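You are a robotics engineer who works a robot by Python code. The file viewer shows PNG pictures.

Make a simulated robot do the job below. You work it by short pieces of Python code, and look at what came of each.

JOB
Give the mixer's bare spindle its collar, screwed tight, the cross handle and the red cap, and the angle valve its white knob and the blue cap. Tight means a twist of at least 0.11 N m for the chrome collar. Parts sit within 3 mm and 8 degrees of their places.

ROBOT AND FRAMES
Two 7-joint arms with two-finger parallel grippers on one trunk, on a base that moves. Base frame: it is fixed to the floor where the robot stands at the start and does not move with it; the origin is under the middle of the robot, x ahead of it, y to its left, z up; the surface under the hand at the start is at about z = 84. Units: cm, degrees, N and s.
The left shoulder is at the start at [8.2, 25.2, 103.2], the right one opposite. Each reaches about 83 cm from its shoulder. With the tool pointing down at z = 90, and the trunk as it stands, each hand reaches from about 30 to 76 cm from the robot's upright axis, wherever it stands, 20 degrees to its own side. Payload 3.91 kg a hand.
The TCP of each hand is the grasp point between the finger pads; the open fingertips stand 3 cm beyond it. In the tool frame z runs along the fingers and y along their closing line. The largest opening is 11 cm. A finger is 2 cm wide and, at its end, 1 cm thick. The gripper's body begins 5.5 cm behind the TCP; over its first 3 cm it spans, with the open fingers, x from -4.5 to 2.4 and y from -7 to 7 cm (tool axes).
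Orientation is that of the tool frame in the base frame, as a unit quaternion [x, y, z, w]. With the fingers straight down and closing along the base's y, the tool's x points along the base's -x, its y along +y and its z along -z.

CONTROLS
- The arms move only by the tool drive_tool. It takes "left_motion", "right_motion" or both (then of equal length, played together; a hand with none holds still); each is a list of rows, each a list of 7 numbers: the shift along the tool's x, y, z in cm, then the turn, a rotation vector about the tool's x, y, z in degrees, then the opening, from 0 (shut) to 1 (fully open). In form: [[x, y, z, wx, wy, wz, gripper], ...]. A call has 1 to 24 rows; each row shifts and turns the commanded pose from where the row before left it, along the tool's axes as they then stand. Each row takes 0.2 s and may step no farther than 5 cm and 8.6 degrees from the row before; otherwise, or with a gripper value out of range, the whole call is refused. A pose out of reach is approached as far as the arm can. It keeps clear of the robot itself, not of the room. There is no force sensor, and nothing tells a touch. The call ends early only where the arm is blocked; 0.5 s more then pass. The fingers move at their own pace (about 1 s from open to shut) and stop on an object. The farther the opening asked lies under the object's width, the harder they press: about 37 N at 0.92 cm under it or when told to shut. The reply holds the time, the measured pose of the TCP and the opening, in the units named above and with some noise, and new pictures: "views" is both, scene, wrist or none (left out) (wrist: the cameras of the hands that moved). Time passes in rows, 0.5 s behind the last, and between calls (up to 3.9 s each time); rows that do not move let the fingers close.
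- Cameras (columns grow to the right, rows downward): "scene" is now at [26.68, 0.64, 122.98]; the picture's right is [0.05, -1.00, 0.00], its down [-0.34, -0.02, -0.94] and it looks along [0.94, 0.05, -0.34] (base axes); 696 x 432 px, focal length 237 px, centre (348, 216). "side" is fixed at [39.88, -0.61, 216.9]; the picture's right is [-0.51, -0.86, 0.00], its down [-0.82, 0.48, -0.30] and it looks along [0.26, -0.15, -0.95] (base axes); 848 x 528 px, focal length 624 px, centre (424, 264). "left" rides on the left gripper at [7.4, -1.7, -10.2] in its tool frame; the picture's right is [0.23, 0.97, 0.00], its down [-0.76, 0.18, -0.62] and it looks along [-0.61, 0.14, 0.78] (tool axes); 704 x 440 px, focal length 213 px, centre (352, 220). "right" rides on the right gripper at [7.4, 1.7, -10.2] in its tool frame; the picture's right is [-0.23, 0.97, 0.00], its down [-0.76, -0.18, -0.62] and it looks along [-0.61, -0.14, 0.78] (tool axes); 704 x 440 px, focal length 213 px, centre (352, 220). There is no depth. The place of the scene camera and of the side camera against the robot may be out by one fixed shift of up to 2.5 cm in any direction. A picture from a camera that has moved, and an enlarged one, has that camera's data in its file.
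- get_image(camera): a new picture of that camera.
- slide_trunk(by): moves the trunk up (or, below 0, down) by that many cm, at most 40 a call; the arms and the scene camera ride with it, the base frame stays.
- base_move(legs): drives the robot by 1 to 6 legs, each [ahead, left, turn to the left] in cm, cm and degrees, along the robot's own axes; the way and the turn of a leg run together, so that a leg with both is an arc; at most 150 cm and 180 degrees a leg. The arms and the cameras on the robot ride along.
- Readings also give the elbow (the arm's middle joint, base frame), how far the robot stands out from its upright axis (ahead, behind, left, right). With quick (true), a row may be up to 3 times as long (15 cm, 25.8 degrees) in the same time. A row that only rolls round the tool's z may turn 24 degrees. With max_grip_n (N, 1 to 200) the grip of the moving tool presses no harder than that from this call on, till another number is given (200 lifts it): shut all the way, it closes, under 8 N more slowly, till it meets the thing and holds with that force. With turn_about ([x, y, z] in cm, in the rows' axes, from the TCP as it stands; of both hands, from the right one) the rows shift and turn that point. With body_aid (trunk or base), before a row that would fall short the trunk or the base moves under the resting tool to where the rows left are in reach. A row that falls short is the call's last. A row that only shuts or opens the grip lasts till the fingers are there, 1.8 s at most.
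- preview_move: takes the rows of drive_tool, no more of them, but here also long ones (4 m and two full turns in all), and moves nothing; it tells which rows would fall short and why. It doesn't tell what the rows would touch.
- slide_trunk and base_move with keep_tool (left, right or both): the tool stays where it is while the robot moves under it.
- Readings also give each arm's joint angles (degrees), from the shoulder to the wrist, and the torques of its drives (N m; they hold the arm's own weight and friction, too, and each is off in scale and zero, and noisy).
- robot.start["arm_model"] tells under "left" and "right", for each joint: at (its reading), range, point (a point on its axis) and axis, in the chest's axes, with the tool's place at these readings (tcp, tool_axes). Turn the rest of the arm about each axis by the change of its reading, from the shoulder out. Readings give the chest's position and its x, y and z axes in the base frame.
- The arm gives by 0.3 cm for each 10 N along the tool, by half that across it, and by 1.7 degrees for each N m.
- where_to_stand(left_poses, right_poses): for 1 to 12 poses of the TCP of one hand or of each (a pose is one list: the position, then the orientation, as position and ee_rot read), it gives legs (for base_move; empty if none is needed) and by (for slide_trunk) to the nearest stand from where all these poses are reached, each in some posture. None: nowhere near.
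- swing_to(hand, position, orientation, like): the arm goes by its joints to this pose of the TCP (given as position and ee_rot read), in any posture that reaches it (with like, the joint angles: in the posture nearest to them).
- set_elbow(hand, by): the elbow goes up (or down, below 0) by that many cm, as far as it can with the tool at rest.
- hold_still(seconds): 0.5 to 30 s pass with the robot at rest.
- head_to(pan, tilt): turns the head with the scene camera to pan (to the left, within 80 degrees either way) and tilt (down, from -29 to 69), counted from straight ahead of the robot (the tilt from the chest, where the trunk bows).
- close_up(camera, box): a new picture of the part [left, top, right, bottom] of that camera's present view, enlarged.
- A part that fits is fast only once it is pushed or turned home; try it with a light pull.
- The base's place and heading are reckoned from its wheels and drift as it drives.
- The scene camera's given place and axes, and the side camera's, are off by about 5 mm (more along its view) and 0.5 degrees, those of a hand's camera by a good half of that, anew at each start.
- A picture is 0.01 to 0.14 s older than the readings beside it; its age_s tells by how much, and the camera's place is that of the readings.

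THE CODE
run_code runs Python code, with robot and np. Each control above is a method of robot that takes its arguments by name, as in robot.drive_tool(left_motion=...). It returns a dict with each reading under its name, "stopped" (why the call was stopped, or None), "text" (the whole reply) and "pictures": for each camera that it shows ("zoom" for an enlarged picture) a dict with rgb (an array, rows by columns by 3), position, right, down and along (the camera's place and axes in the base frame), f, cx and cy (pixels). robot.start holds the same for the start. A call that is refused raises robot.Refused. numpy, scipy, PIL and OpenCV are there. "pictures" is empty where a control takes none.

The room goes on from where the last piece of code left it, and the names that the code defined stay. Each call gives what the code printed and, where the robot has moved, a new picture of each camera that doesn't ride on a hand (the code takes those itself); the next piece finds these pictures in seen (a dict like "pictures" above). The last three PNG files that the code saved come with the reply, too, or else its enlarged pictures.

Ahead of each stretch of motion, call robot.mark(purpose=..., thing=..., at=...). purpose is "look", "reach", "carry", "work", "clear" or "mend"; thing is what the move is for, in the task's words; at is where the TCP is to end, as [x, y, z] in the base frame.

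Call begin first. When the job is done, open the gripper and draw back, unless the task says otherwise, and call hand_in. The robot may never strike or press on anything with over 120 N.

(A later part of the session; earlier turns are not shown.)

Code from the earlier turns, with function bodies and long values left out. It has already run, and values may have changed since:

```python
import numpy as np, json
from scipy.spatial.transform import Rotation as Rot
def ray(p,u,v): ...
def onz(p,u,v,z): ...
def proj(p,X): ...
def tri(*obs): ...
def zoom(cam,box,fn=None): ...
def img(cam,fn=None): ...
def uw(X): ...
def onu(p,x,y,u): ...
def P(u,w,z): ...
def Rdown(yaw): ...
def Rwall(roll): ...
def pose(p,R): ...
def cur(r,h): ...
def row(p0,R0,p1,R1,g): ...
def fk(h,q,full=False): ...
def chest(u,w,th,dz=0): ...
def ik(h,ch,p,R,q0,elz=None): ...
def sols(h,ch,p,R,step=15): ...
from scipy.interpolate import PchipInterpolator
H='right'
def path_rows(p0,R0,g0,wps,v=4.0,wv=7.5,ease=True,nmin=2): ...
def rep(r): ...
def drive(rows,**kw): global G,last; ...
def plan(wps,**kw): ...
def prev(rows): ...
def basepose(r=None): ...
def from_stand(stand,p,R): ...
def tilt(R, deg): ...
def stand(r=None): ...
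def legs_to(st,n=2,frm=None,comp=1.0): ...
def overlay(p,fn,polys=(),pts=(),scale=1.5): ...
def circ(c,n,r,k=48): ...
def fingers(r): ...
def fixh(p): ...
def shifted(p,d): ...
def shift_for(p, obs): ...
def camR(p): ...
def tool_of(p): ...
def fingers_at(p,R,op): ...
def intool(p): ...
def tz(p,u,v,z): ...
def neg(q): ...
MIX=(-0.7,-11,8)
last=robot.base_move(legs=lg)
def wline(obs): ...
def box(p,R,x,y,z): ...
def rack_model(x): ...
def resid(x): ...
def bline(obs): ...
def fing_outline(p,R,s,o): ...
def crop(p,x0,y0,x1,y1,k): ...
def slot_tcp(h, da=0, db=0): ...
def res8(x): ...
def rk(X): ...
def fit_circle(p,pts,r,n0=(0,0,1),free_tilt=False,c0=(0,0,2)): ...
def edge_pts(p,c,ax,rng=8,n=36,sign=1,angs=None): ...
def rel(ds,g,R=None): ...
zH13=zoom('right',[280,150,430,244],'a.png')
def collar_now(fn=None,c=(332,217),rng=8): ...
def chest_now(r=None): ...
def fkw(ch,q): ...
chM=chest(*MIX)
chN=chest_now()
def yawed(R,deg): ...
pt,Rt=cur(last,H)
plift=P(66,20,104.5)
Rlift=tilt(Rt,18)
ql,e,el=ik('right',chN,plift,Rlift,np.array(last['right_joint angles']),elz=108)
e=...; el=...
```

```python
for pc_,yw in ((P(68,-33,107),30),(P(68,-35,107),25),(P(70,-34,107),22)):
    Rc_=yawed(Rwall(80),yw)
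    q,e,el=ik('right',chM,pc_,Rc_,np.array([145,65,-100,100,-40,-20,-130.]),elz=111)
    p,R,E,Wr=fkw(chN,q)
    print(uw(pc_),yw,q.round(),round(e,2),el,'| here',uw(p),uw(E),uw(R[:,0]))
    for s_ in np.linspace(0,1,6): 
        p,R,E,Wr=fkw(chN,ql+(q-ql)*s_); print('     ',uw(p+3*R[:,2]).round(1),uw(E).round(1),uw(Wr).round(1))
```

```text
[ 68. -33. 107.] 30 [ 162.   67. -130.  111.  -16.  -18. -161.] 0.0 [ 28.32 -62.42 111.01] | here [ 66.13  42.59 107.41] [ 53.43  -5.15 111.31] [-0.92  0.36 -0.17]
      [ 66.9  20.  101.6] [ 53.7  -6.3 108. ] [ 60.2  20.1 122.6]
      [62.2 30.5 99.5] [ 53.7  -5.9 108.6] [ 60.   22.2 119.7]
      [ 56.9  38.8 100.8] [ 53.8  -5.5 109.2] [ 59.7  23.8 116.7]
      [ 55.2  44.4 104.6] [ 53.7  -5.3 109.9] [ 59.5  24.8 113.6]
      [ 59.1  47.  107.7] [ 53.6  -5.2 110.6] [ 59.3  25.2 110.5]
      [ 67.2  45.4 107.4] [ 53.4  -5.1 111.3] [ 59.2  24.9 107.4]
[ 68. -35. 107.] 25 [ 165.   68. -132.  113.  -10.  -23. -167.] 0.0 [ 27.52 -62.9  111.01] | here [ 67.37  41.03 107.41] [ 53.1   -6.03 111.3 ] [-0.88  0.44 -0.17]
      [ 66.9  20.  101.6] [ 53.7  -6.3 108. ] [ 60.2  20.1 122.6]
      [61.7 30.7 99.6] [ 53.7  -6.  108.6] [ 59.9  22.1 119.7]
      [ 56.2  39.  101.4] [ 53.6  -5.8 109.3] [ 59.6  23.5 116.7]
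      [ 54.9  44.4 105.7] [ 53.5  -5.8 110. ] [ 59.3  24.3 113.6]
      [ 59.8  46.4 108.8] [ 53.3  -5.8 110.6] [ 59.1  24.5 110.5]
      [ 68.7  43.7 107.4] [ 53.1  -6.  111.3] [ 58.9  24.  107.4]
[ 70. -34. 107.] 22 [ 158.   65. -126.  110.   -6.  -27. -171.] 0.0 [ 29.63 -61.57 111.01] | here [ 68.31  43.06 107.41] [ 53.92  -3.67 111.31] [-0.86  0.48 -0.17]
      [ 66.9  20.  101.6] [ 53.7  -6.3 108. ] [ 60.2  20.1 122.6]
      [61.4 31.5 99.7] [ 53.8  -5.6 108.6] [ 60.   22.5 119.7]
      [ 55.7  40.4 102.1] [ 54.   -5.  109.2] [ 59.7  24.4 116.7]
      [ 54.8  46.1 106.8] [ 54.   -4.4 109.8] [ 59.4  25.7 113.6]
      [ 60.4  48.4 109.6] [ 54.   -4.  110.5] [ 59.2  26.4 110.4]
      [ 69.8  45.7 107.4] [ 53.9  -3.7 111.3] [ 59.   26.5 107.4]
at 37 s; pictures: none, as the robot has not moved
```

```python
pt,Rt=cur(last,H)
plift=P(68,24,106); Rlift=tilt(Rt,20)
rows=plan([(pt+[0,0,7],Rt,0),(plift,Rlift,0)])
prev(rows)
robot.mark(purpose='carry',thing='chrome collar',at=P(79,-53,99.3).tolist())
drive(rows)
collar_now()
chN=chest_now(); ql=np.array(last['right_joint angles'])
pc_=P(69,-33,109); Rc_=yawed(Rwall(85),30)
q,e,el=ik('right',chM,pc_,Rc_,np.array([145,65,-100,100,-40,-20,-130.]),elz=111)
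p,R,E,Wr=fkw(chN,q); print(q.round(),e,uw(p))
for s_ in np.linspace(0,1,6): 
    p_,R_,E,Wr=fkw(chN,ql+(q-ql)*s_); print('     ',uw(p_+3*R_[:,2]).round(1),uw(E).round(1),uw(Wr).round(1))
def swing(p,R,like):
    global last
    last=robot.swing_to(hand=H,position=[float(v) for v in p],orientation=Rot.from_matrix(R).as_quat().tolist(),like=[float(v) for v in like]); rep(last)
```

```text
7 rows: every row is in reach
t 38.8 stop None | uwz [ 68.04  24.07 106.1 ] open 3.22 | q [ 144.   64.  -81.   95.  -98.  112. -104.] elbow [ 54.8  -2.6 110. ] | tq [13.2, -4.74, 7.24, -1.3, -0.18, 0.14, -0.1] | base [3.57, 16.97, 32.2]
   ["right joints allow a turn about the tool's z of: [270.0, -60.0]"]
collar [-0.19, 0.017, 1.984, -0.04, -0.006] 0.121
[ 160.   66. -125.  108.   -5.  -16. -166.] 0.00030509292318536065 [ 66.9   43.23 109.37]
      [ 69.1  24.  103.2] [ 54.6  -2.5 109.9] [ 61.8  24.  123.9]
      [ 63.8  33.7 101.1] [ 54.4  -2.8 110.2] [ 61.3  25.2 121.3]
      [ 58.   41.2 102.9] [ 54.2  -3.2 110.6] [ 61.   25.9 118.4]
      [ 56.1  46.1 107.2] [ 54.   -3.6 110.8] [ 60.6  26.2 115.4]
      [ 59.9  48.  110.5] [ 53.8  -4.1 111.1] [ 60.3  26.1 112.4]
      [ 68.   46.  109.4] [ 53.6  -4.6 111.3] [ 60.   25.5 109.3]
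at 39 s; pictures: scene, side, 125_zoom.png
```

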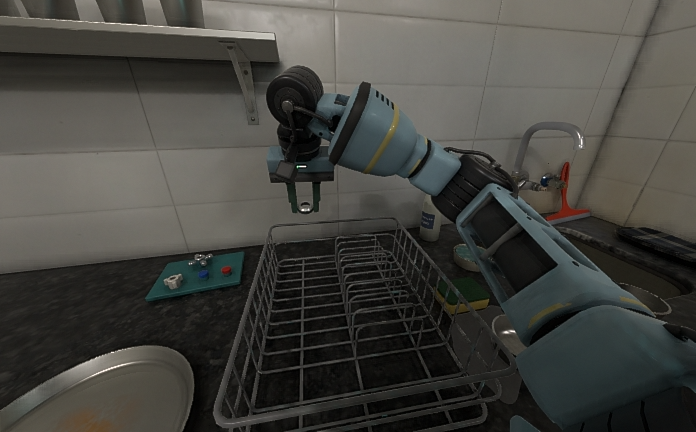

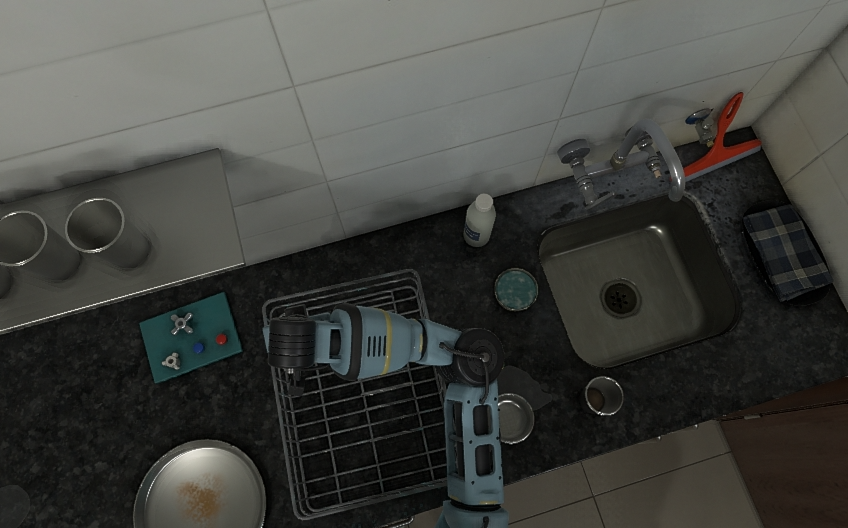

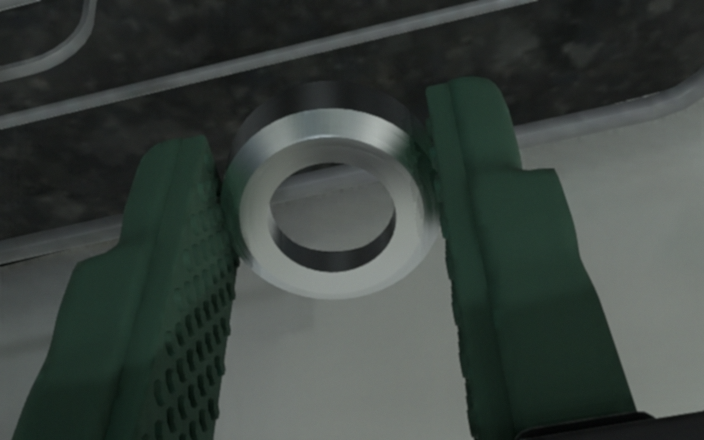

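```python
q2=q.copy(); q2[6]+=8
p,R,E,Wr=fkw(chN,q2)
swing(p,R,q2)
zoom('right',[280,150,430,244],'a.png')
if last['right_opening']>3:
    s0=stand(); m=s0+(np.array(MIX)-s0)*0.35
    last=robot.base_move(legs=legs_to(m,1)); rep(last); print(stand())
    zoom('right',[280,150,430,244],'b.png')
```

```text
Traceback (most recent call last):
  File "code47", line 4, in <module>
    swing(p,R,q2)
    ~~~~~^^^^^^^^
  File "code46", line 17, in swing
    last=robot.swing_to(hand=H,position=[float(v) for v in p],orientation=Rot.from_matrix(R).as_quat().tolist(),like=[float(v) for v in like]); rep(last)
Refused: it found no way there; nothing moved
at 39 s; pictures: scene, side
```

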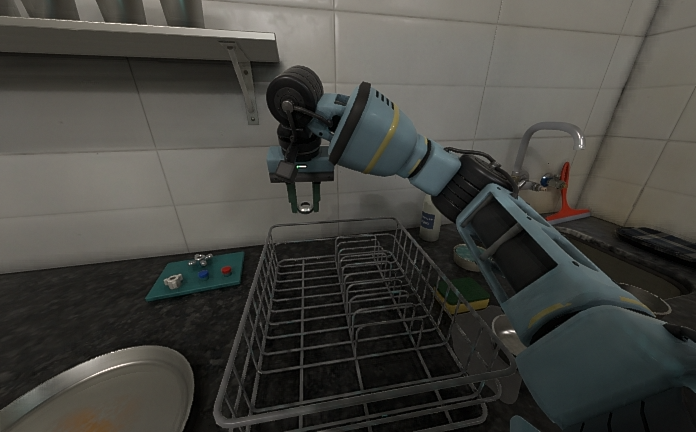

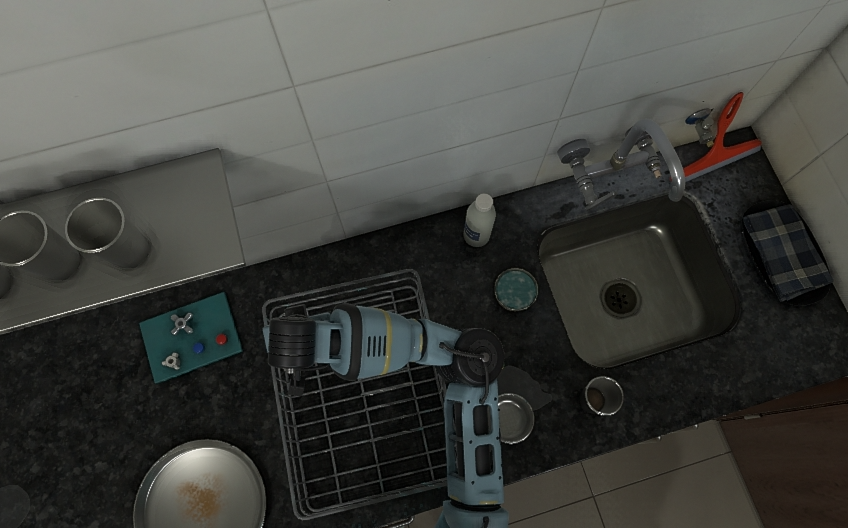

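```python
def joint_wps(ch,qs,g,n=12):
    qs=np.array(qs,float); d=np.r_[0,np.cumsum(np.abs(np.diff(qs,axis=0)).max(1))]; f=PchipInterpolator(d,qs)
    p0,R0=cur(last,H); pm,Rm,_,_=fkw(ch,qs[0]); out=[]
    for t in np.linspace(0,d[-1],n+1)[1:]:
        p,R,E,Wr=fkw(ch,f(t)); out.append((p+(p0-pm),R0@Rm.T@R if False else R,g))
    return out
qa=np.array([150,62,-105,100,-80,0,-112.]); qb=np.array([151,62,-108,101,-62,-17,-118.])
for q_ in (ql,qa,qb):
    p,R,E,Wr=fkw(chN,q_); pM,RM,EM,WM=fkw(chM,q_); print(uw(p).round(1),uw(R[:,2]),uw(R[:,0]),uw(E).round(1),'| at mixer',uw(pM).round(1),uw(RM[:,2]))
wps=joint_wps(chN,[ql,qa,qb],0)
print([uw(w[0]+3*w[1][:,2]).round(0).tolist() for w in wps])
rows=plan(wps,wv=8.3); prev(rows)
for roll in (250,-100):
    print(roll,robot.preview_move(right_motion=rows+[[0,0,0,0,0,roll/2,0]]*2)['text'])
```

```text
[ 68.1  24.  106. ] [ 0.33 -0.   -0.94] [-0.94  0.05 -0.33] [ 54.6  -2.5 109.9] | at mixer [ 58.  -48.8 105.7] [ 0.26 -0.21 -0.94]
[ 63.   47.4 116.7] [0.11 0.99 0.11] [-0.89  0.14 -0.42] [ 54.7  -1.3 110.8] | at mixer [ 68.6 -27.3 116.3] [0.7 0.7 0.1]
[ 64.   46.3 120.2] [0.17 0.92 0.34] [-0.95  0.25 -0.2 ] [ 54.6  -1.4 110.9] | at mixer [ 68.6 -28.8 119.8] [0.71 0.62 0.34]
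[[70.0, 28.0, 103.0], [70.0, 32.0, 103.0], [70.0, 36.0, 103.0], [70.0, 40.0, 104.0], [69.0, 43.0, 105.0], [68.0, 46.0, 107.0], [66.0, 48.0, 109.0], [65.0, 49.0, 111.0], [64.0, 50.0, 114.0], [63.0, 51.0, 116.0], [63.0, 50.0, 119.0], [64.0, 49.0, 121.0]]
16 rows: every row is in reach
250 every row is in reach
-100 every row is in reach
at 39 s; pictures: scene, side
```

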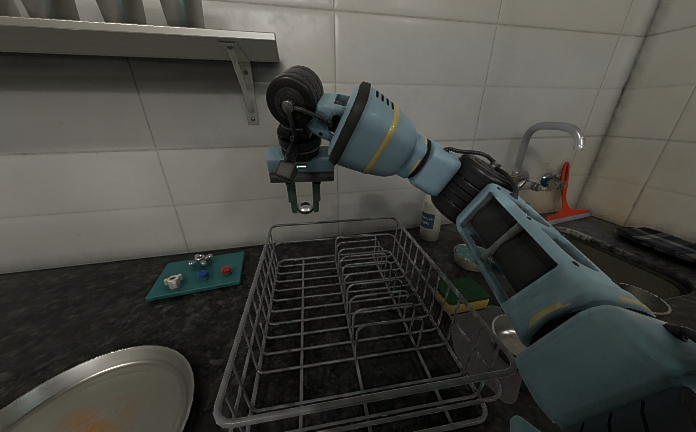

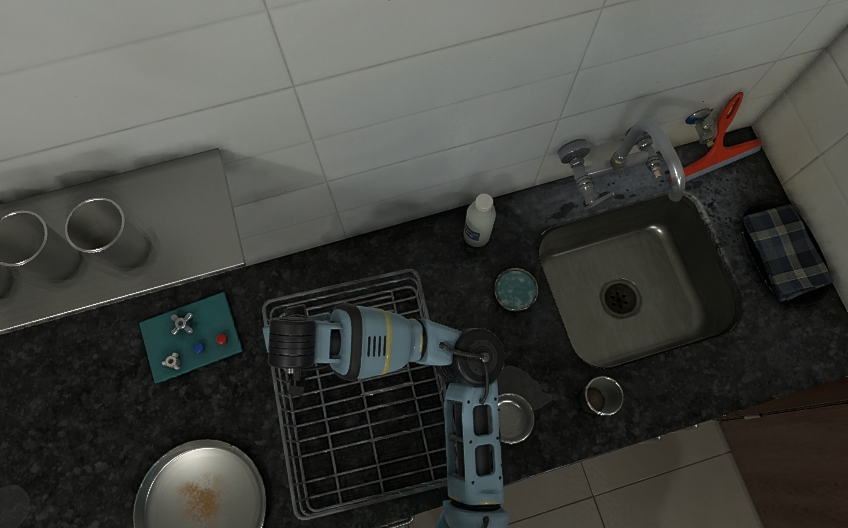

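```python
pc_=P(69,-32,106.5); Rc_=yawed(Rwall(88),32)
qb,e,el=ik('right',chM,pc_,Rc_,np.array([155,62,-120,104,-40,-18,-130.]),elz=111.5)
qa=qb.copy(); qa[:4]=ql[:4]+(qb[:4]-ql[:4])*0.93; qa[4]=-72; qa[5]=0; qa[6]=qb[6]+qb[4]-qa[4]
print(qa.round(),qb.round())
for q_ in (ql,qa,qb):
    p,R,E,Wr=fkw(chN,q_); pM,RM,EM,WM=fkw(chM,q_); print(uw(p).round(1),uw(R[:,2]),uw(R[:,0]),uw(E).round(1),'| at mixer',uw(pM).round(1),uw(RM[:,2]))
wps=joint_wps(chN,[ql,qa,qb],0)
print([uw(w[0]+3*w[1][:,2]).round(0).tolist() for w in wps])
rows=plan(wps,wv=8.3); prev(rows)
pa,Ra=from_stand(MIX,P(70,-53,99),Rwall(80)); pb,Rb=from_stand(MIX,P(79,-53,99),Rwall(80))
ext=[row(wps[-1][0],wps[-1][1],pa,Ra,0),row(pa,Ra,pb,Rb,0)]
for roll in (0,300,330,-20,-60):
    print(roll,robot.preview_move(right_motion=rows+ext+[[0,0,0,0,0,roll/2,0]]*2)['text'])
```

```text
[ 160.   64. -127.  107.  -72.    0.  -96.] [ 161.   64. -130.  108.  -26.  -17. -143.]
[ 68.1  24.  106. ] [ 0.33 -0.   -0.94] [-0.94  0.05 -0.33] [ 54.6  -2.5 109.9] | at mixer [ 58.  -48.8 105.7] [ 0.26 -0.21 -0.94]
[ 62.1  45.1 105.4] [ 0.11  0.98 -0.14] [-0.99  0.11 -0.02] [ 53.8  -3.6 111.7] | at mixer [ 66.5 -28.5 105. ] [ 0.7   0.7  -0.14]
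[ 66.3  44.  106.9] [0.33 0.94 0.  ] [-0.94  0.33 -0.04] [ 53.8  -3.7 111.8] | at mixer [ 69.  -32.  106.5] [0.85 0.53 0.  ]
[[70.0, 30.0, 102.0], [70.0, 35.0, 101.0], [68.0, 40.0, 100.0], [67.0, 43.0, 100.0], [65.0, 45.0, 101.0], [64.0, 47.0, 102.0], [63.0, 48.0, 103.0], [62.0, 48.0, 104.0], [63.0, 48.0, 106.0], [64.0, 48.0, 107.0], [65.0, 48.0, 107.0], [67.0, 47.0, 107.0]]
15 rows: every row is in reach
0 every row is in reach
300 every row is in reach
330 every row is in reach
-20 every row is in reach
-60 every row is in reach
at 39 s; pictures: scene, side
```

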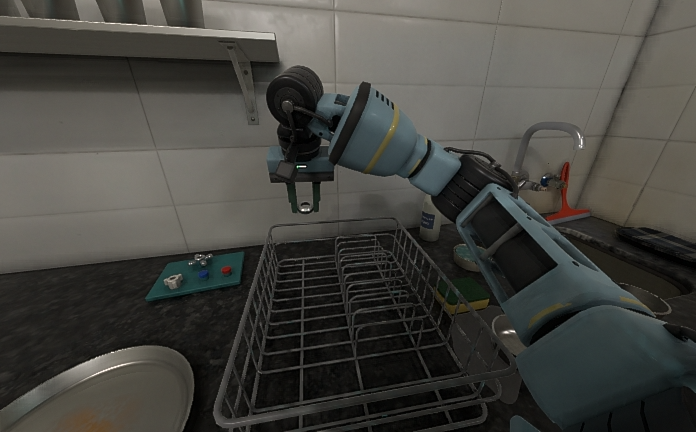

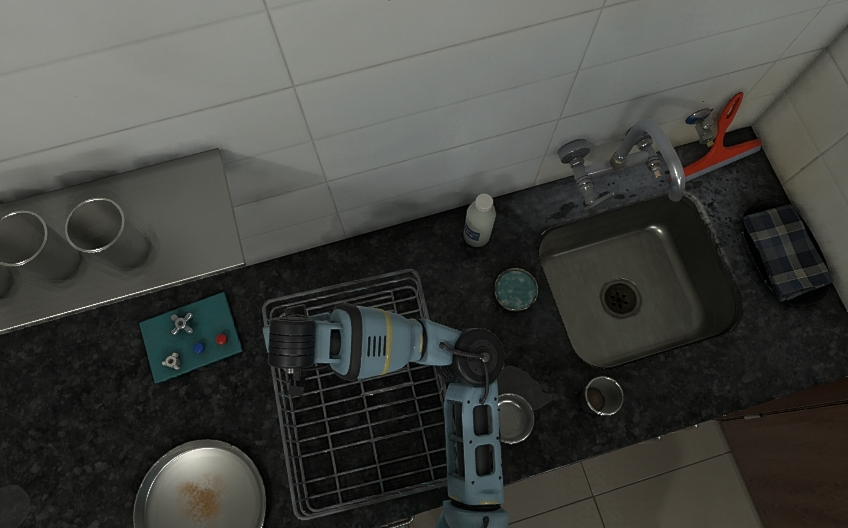

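```python
drive(rows)
zoom('right',[280,150,430,244],'a.png')
pt,Rt=cur(last,H)
if last['right_opening']>3 and last['right_elbow'][2]>105 and pt[2]>105:
    s0=stand(); m=s0+(np.array(MIX)-s0)*0.35
    last=robot.base_move(legs=legs_to(m,1)); rep(last); print(stand())
    zoom('right',[280,150,430,244],'b.png')
```

```text
t 42.2 stop stopped in row 15 (right hand): the arm was blocked; the commanded pose is now the measured one | uwz [ 64.37  44.35 107.45] open 3.22 | q [ 104.   67.  -59.  109. -129.   17.  -56.] elbow [ 54.7  -3.4 100. ] | tq [11.51, 3.12, 8.3, 1.0, -0.21, -0.71, -0.01] | base [3.57, 16.97, 32.2]
   ["right joints allow a turn about the tool's z of: [310.0, -160.0]", 'stopped in row 15 (right hand): the arm was blocked; the commanded pose is now the measured one']
at 42 s; pictures: scene, side, a.png
```

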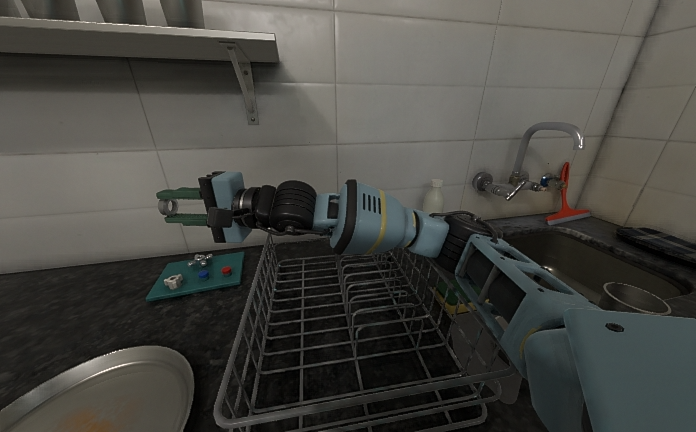

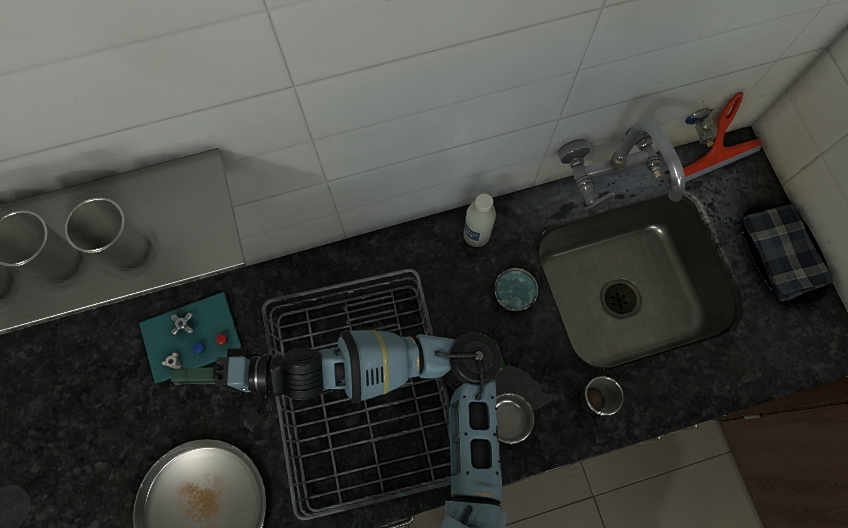

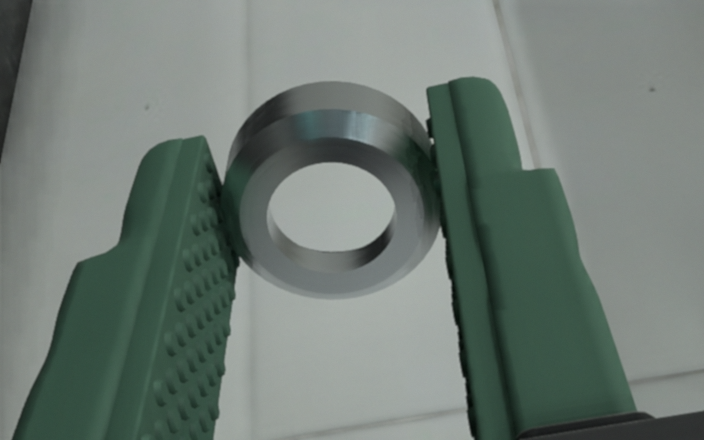

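```python
z=zoom('side',[250,255,480,400],'a.png')
robot.mark(purpose='mend',thing='chrome collar',at=last['right_position'])
last=robot.set_elbow(hand='right',by=10); rep(last)
```

```text
t 43.5 stop None | uwz [ 64.22  44.46 107.45] open 3.22 | q [ 133.   70.  -94.  109. -158.   10.  -18.] elbow [ 54.8  -4.4 105.2] | tq [13.47, -2.11, 8.29, -0.6, -0.05, -0.08, -0.11] | base [3.58, 16.96, 32.2]
   ['right hand out of reach, approached as far as the arm can: row 1']
at 44 s; pictures: scene, side, a.png
```

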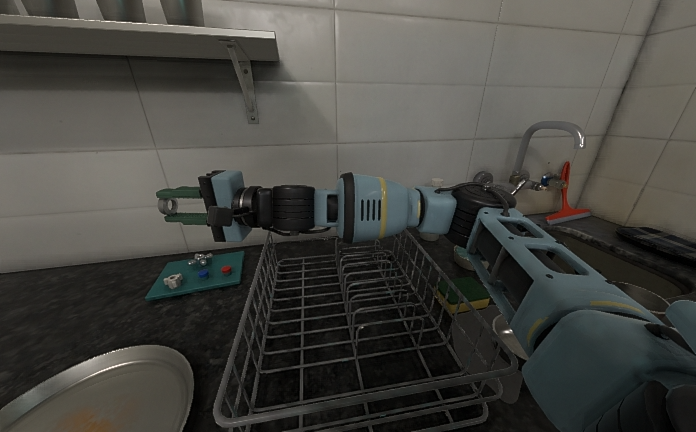

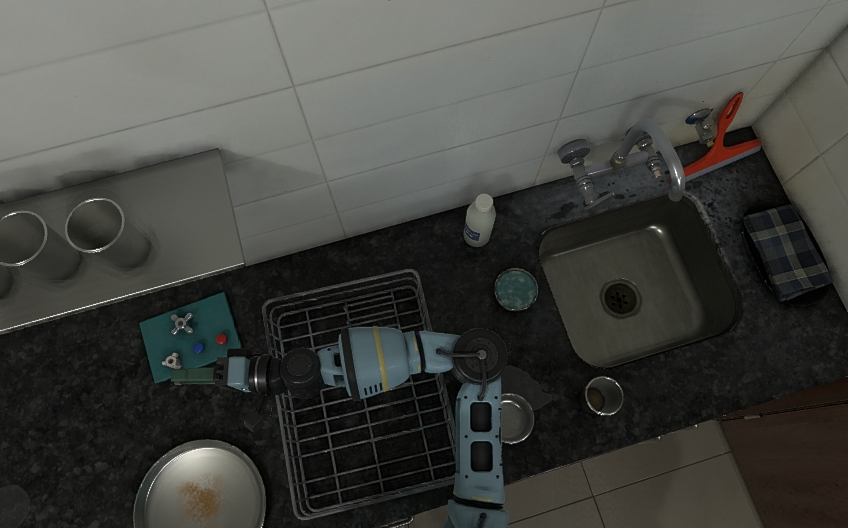

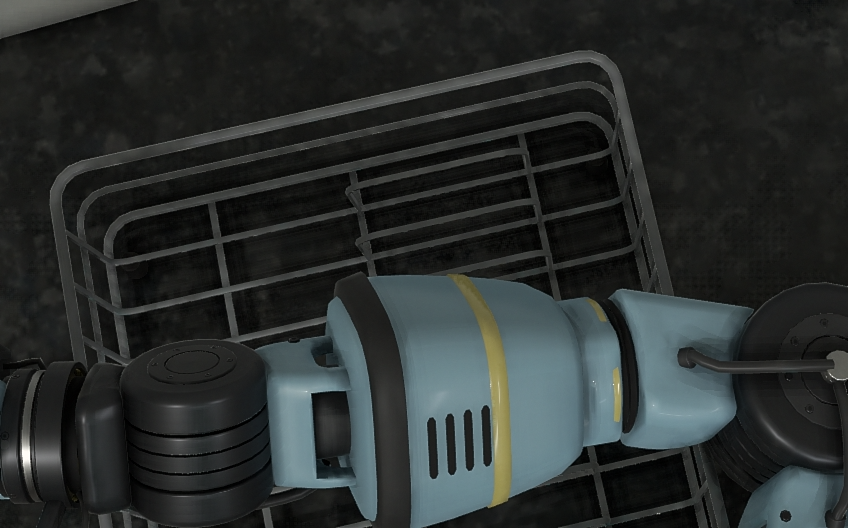

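```python
za=zoom('right',[280,150,430,244])
robot.mark(purpose='carry',thing='chrome collar',at=P(79,-53,99.3).tolist())
s0=stand(); m=s0+(np.array(MIX)-s0)*0.35
last=robot.base_move(legs=legs_to(m,1)); rep(last); print(stand())
zb=zoom('right',[280,150,430,244],'a.png')
```

```text
t 45.2 stop None | uwz [ 68.99  18.45 107.36] open 3.22 | q [ 133.   69.  -94.  109. -158.   10.  -18.] elbow [ 48.2 -26.6 105.3] | tq [13.33, -1.48, 8.93, -0.91, -0.06, -0.25, -0.08] | base [0.94, 7.14, 19.0]
[-0.86  7.15 33.32]
at 45 s; pictures: scene, side, a.png
```

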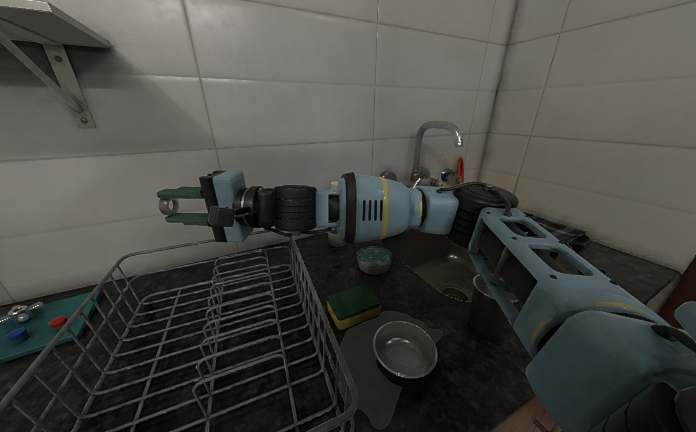

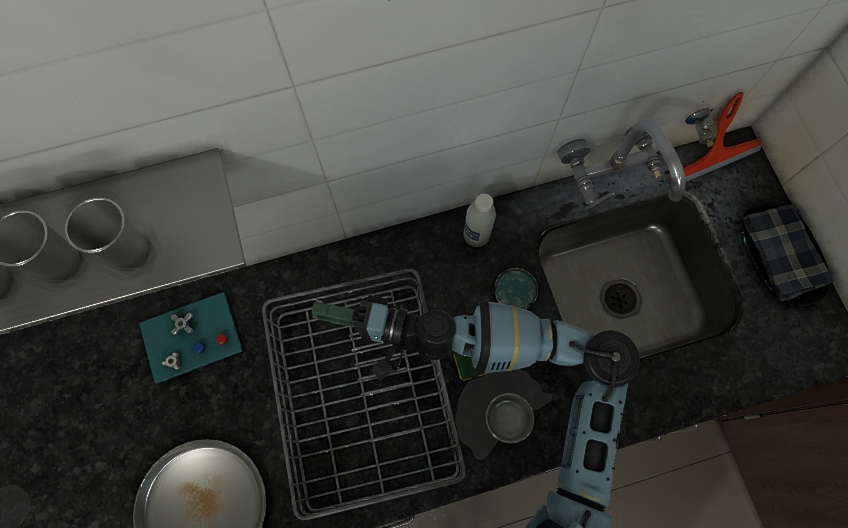

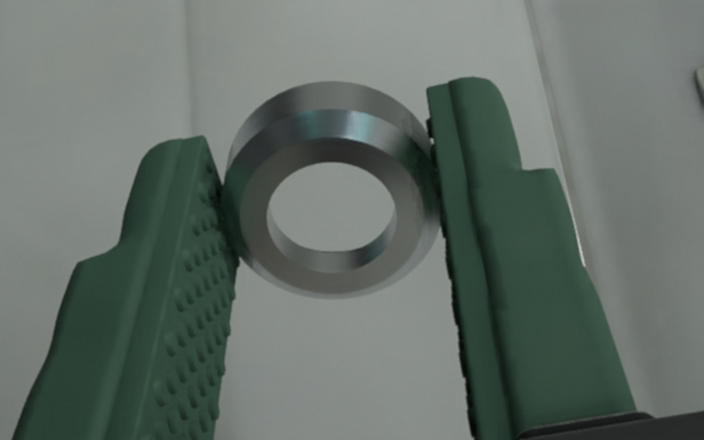

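```python
last=robot.base_move(legs=legs_to(MIX,1)); rep(last); print(stand())
zb=zoom('right',[280,150,430,244],'a.png')
R6=img('right','b.png')
zT3=zoom('scene',[215,160,335,235],'c.png')
chN=chest_now(); ql=np.array(last['right_joint angles'])
for pp in (P(68,-53,99.5),P(71,-53,99.3),P(79,-53,99.3)):
    q,e,el=ik('right',chN,pp,Rwall(85),np.array([135,70,-110,105,-18,-30,-155.]),elz=104.5); print(uw(pp),q.round(),e,el)
```

```text
t 47.7 stop None | uwz [ 67.22 -30.61 107.41] open 3.22 | q [ 133.   69.  -94.  109. -158.   10.  -18.] elbow [ 28.8 -62.4 105.4] | tq [12.44, -1.38, 8.73, -0.89, -0.14, -0.15, -0.03] | base [-3.61, -10.01, -6.5]
[ -1.02 -10.59   7.82]
[ 68.  -53.   99.5] [ 151.   83. -126.  108.  -15.  -33. -168.] 6.519727750487987e-05 [ 21.57 -66.23 104.46]
[ 71.  -53.   99.3] [ 141.   79. -116.  101.  -16.  -31. -165.] 2.655244967909067e-05 [ 24.15 -65.23 104.49]
[ 79.  -53.   99.3] [ 132.   66. -108.   81.  -19.  -24. -159.] 2.5656908116008108e-05 [ 30.76 -61.37 104.5 ]
at 48 s; pictures: scene, side, a.png, b.png, c.png
```

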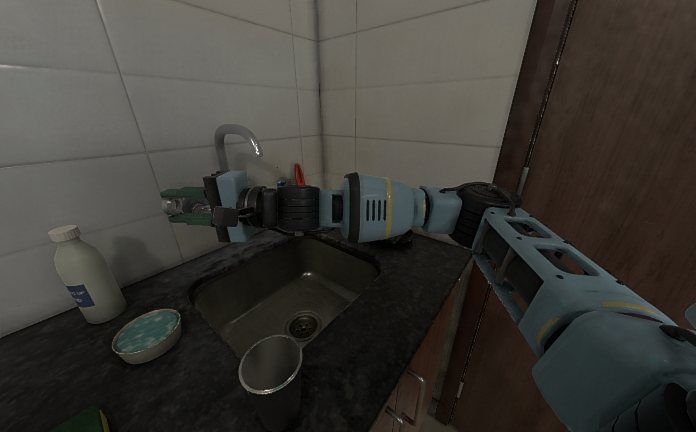

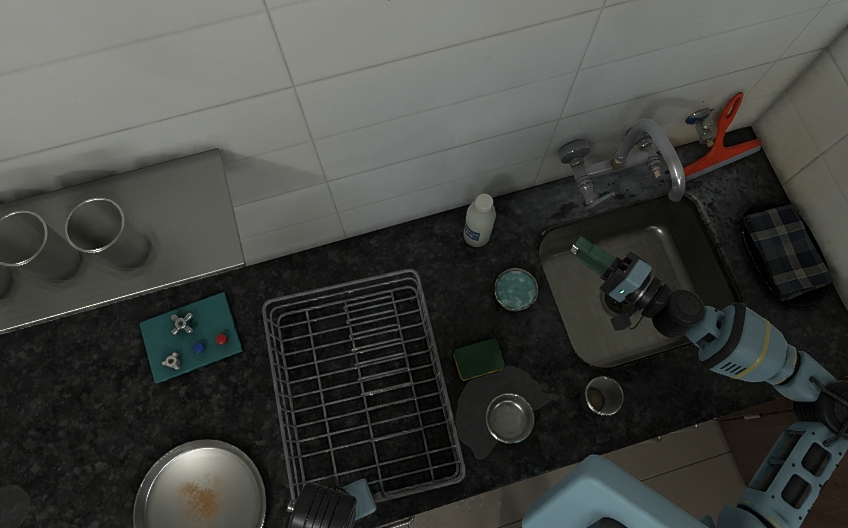

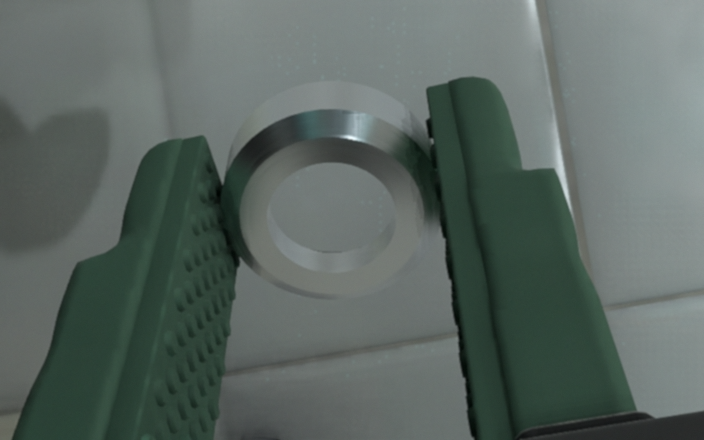

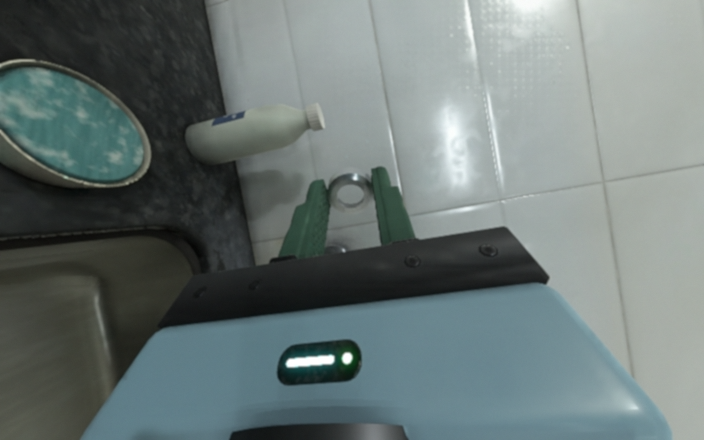

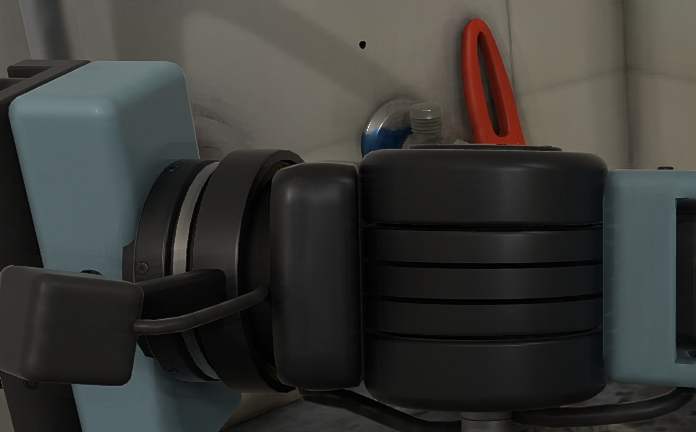

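```python
pp=P(69,-52.6,99.6); Rp=Rwall(97)
q,e,el=ik('right',chN,pp,Rp,np.array([140,80,-116,105,-16,-32,-155.]),elz=104); print(q.round(),e,el)
for s_ in np.linspace(0,1,6): 
    p_,R_,E,Wr=fkw(chN,ql+(q-ql)*s_); print('     ',uw(p_+3*R_[:,2]).round(1),uw(E).round(1),uw(Wr).round(1))
try:
    swing(pp,Rp,q)
    R7=img('right','a.png')
except robot.Refused as ex: print('refused',ex)
```

```text
[ 140.   82. -114.  106.  -13.  -32. -158.] 1.371759859711384e-05 [ 22.51 -65.91 104.  ]
      [ 69.6 -28.7 107.3] [ 29.1 -62.5 105.2] [ 52.1 -42.1 107.2]
      [ 68.2 -29.2 105.7] [ 27.8 -63.3 105.1] [ 52.  -44.2 105.8]
      [ 68.  -31.6 106.3] [ 26.5 -64.  104.9] [ 51.8 -46.3 104.3]
      [ 69.4 -36.6 107. ] [ 25.2 -64.7 104.7] [ 51.3 -48.4 102.8]
      [ 71.4 -44.2 105.2] [ 23.9 -65.4 104.4] [ 50.8 -50.5 101.2]
      [ 72.  -52.6  99.6] [ 22.5 -65.9 104. ] [ 50.  -52.6  99.6]
refused it found no way there; nothing moved
at 48 s; pictures: scene, side
```

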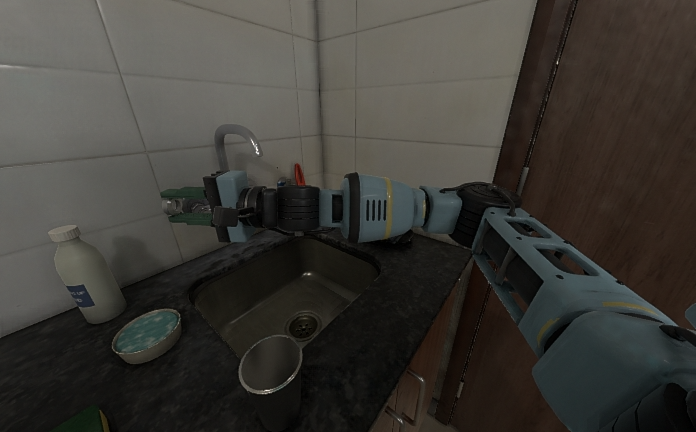

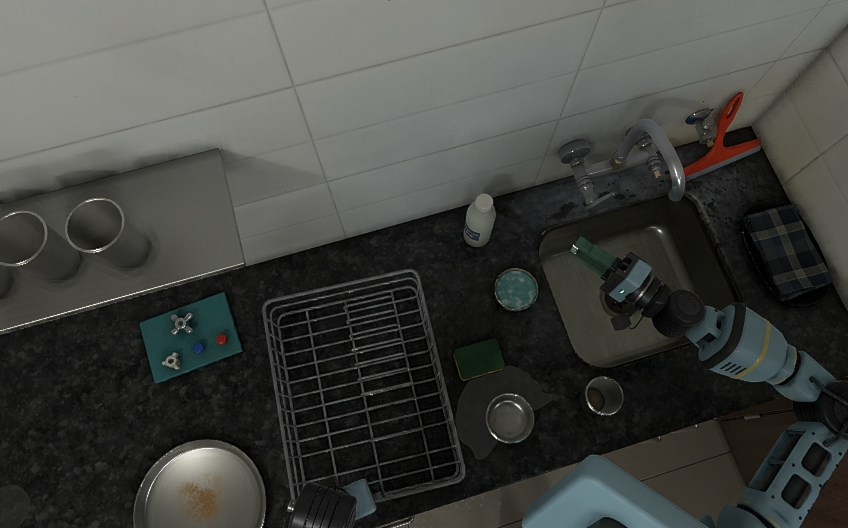

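```python
done=False
for pp,roll in ((P(69,-52.6,99.6),115),(P(69,-52.6,99.6),135),(P(65,-52.6,101),115),(P(69,-52.6,99.6),180),(P(65,-52.6,103),180)):
    Rp=Rwall(roll)
    q,e,el=ik('right',chN,pp,Rp,np.array([135,78,-110,105,-16,-32,-255.+roll]),elz=103.5); print(uw(pp),roll,q.round(),round(e,3),el)
    try:
        swing(pp,Rp,q); done=True; break
    except robot.Refused as ex: print('refused',ex)
if done: R7=img('right','a.png')
```

```text
[ 69.  -52.6  99.6] 115 [ 134.   82. -107.  106.  -12.  -32. -141.] 0.0 [ 22.45 -65.94 103.51]
refused it found no way there; nothing moved
[ 69.  -52.6  99.6] 135 [ 134.   82. -107.  106.  -12.  -32. -121.] 0.0 [ 22.45 -65.94 103.51]
refused it found no way there; nothing moved
[ 65.  -52.6 101. ] 115 [ 154.   89. -124.  115.   -7.  -34. -148.] 0.0 [ 18.84 -67.07 103.27]
refused it found no way there; nothing moved
[ 69.  -52.6  99.6] 180 [ 134.   82. -107.  106.  -12.  -32.  -76.] 0.0 [ 22.45 -65.94 103.51]
refused it found no way there; nothing moved
[ 65.  -52.6 103. ] 180 [ 148.   89. -115.  115.   -1.  -34.  -89.] 0.0 [ 18.76 -67.09 103.34]
refused it found no way there; nothing moved
at 48 s; pictures: scene, side
```

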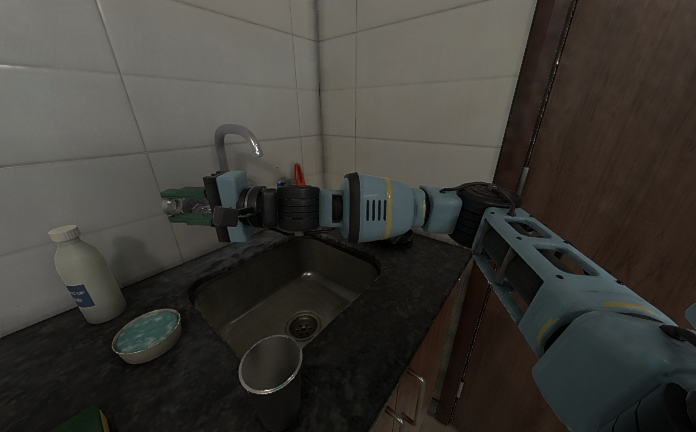

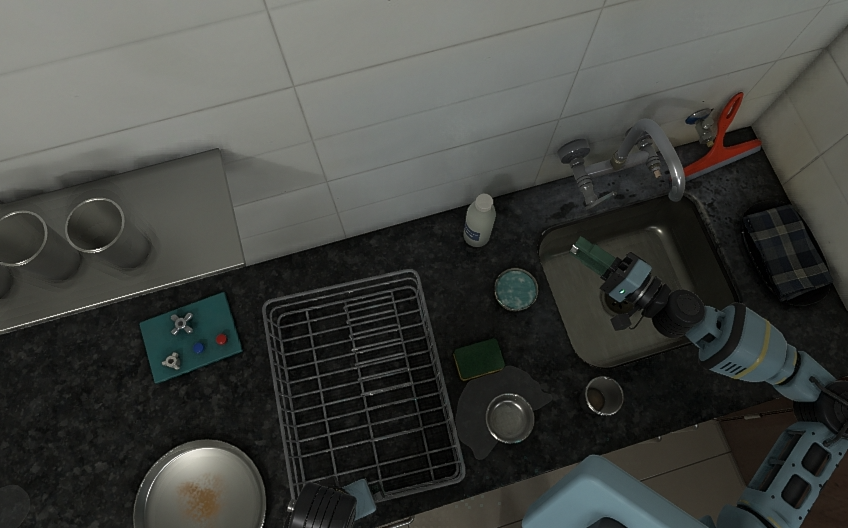

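```python
ql=np.array(last['right_joint angles']); pt,Rt=cur(last,H)
cands=[]
for pp,yw in ((P(64,-38,106),20),(P(64,-34,108),30),(pt,36),(P(60,-36,112),25)):
    Rp=yawed(Rwall(95),yw)
    q,e,el=ik('right',chN,pp,Rp,np.array([135,70,-100,110,-20,-20,-150.]),elz=105); cands.append((pp,Rp,q)); print(uw(pp),yw,q.round(),round(e,3),el)
done=False
for pp,Rp,q in cands:
    try:
        swing(pp,Rp,q); done=True; break
    except robot.Refused as ex: print('refused',ex)
```

```text
[ 64. -38. 106.] 20 [ 155.   79. -118.  121.    3.  -28. -172.] 0.009 [ 23.43 -65.38 106.44]
[ 64. -34. 108.] 30 [ 158.   75. -119.  118.    6.  -18. -172.] 0.019 [ 24.94 -64.5  108.  ]
[ 67.22 -30.61 107.41] 36 [ 144.   69. -107.  109.    4.  -11. -172.] 0.014 [ 28.89 -62.4  107.31]
[ 60. -36. 112.] 25 [ 170.   80. -126.  126.    8.  -27. -172.] 1.794 [ 22.04 -65.75 107.79]
refused it found no way there; nothing moved
refused it found no way there; nothing moved
t 52.2 stop None | uwz [ 67.23 -30.63 107.44] open 3.22 | q [ 150.   68. -115.  109.   -9.  -11. -157.] elbow [ 28.6 -62.1 109. ] | tq [12.59, -4.15, 8.8, -2.03, -0.19, -0.05, -0.06] | base [-3.62, -10.02, -6.5]
at 52 s; pictures: scene, side
```

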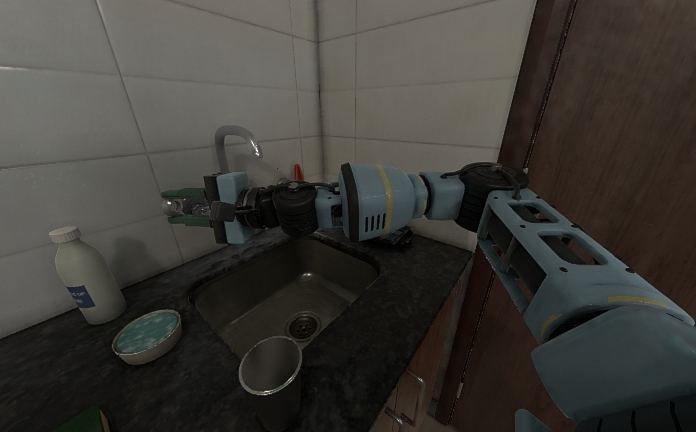

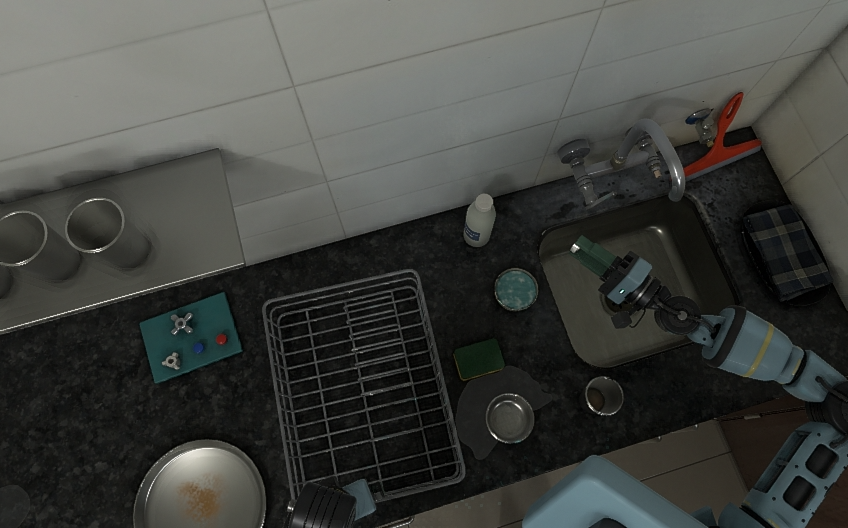

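```python
pp=P(70.5,-52.6,99.3); Rp=Rwall(97)
rows=plan([(P(68.5,-42,102.5),yawed(Rwall(96),17),0),(pp,Rp,0)],v=3.5,wv=6)
prev(rows+[[0,0,4,0,0,0,0]]*2+[[0,0,0,0,0,150,0]]*2)
drive(rows)
R7=img('right','a.png')
zH14=zoom('right',[270,110,450,250],'b.png')
zT4=zoom('scene',[225,165,325,227],'c.png')
```

```text
13 rows: every row is in reach
t 55.0 stop None | uwz [ 70.5  -52.47  99.41] open 3.22 | q [ 138.   79. -113.  103.  -15.  -32. -155.] elbow [ 23.6 -65.3 104.5] | tq [10.85, -4.05, 8.72, -0.01, -0.48, -0.17, 0.04] | base [-3.62, -10.02, -6.5]
   ["right joints allow a turn about the tool's z of: [360.0, -30.0]"]
at 55 s; pictures: scene, side, a.png, b.png, c.png
```

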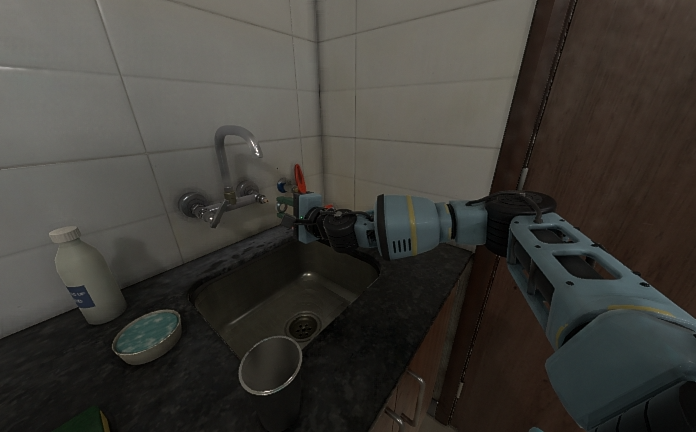

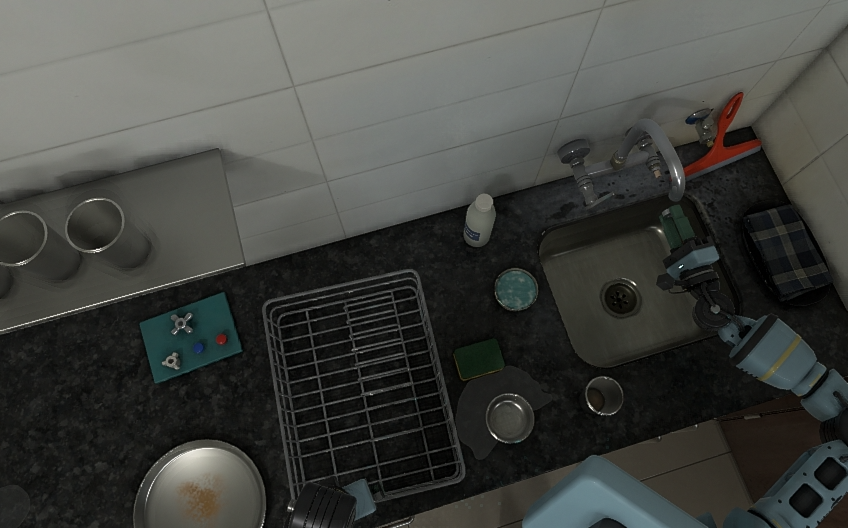

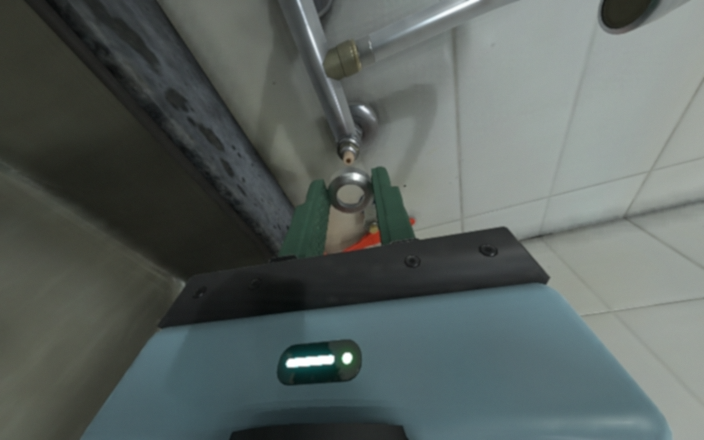

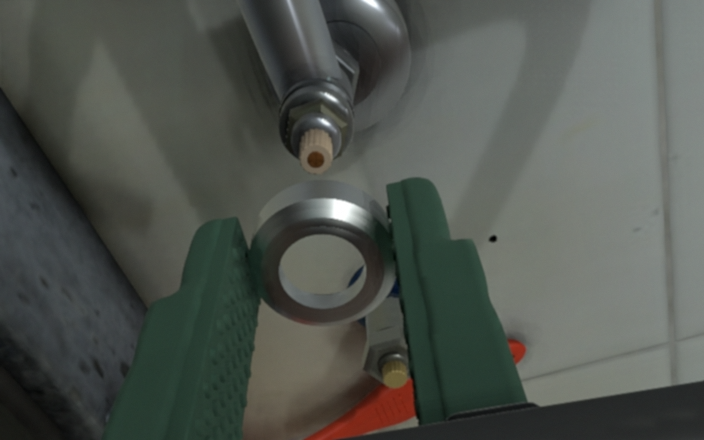

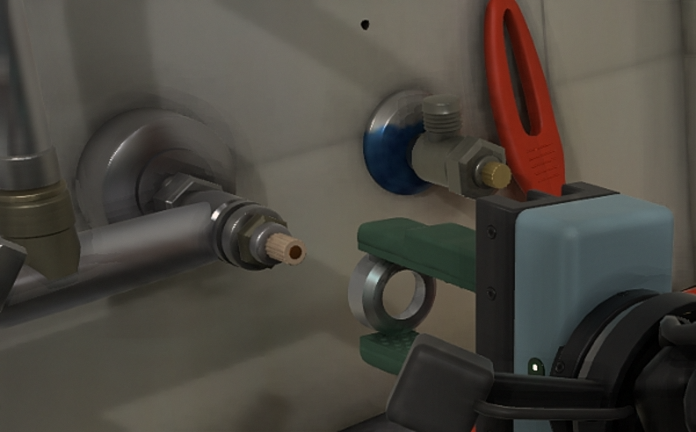

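```python
zS1=zoom('side',[615,150,735,290],'a.png')
zH15=zoom('right',[318,118,382,176],'b.png')
zT5=zoom('scene',[248,188,304,223],'c.png')
```

```text
at 55 s; pictures: a.png, b.png, c.png
```

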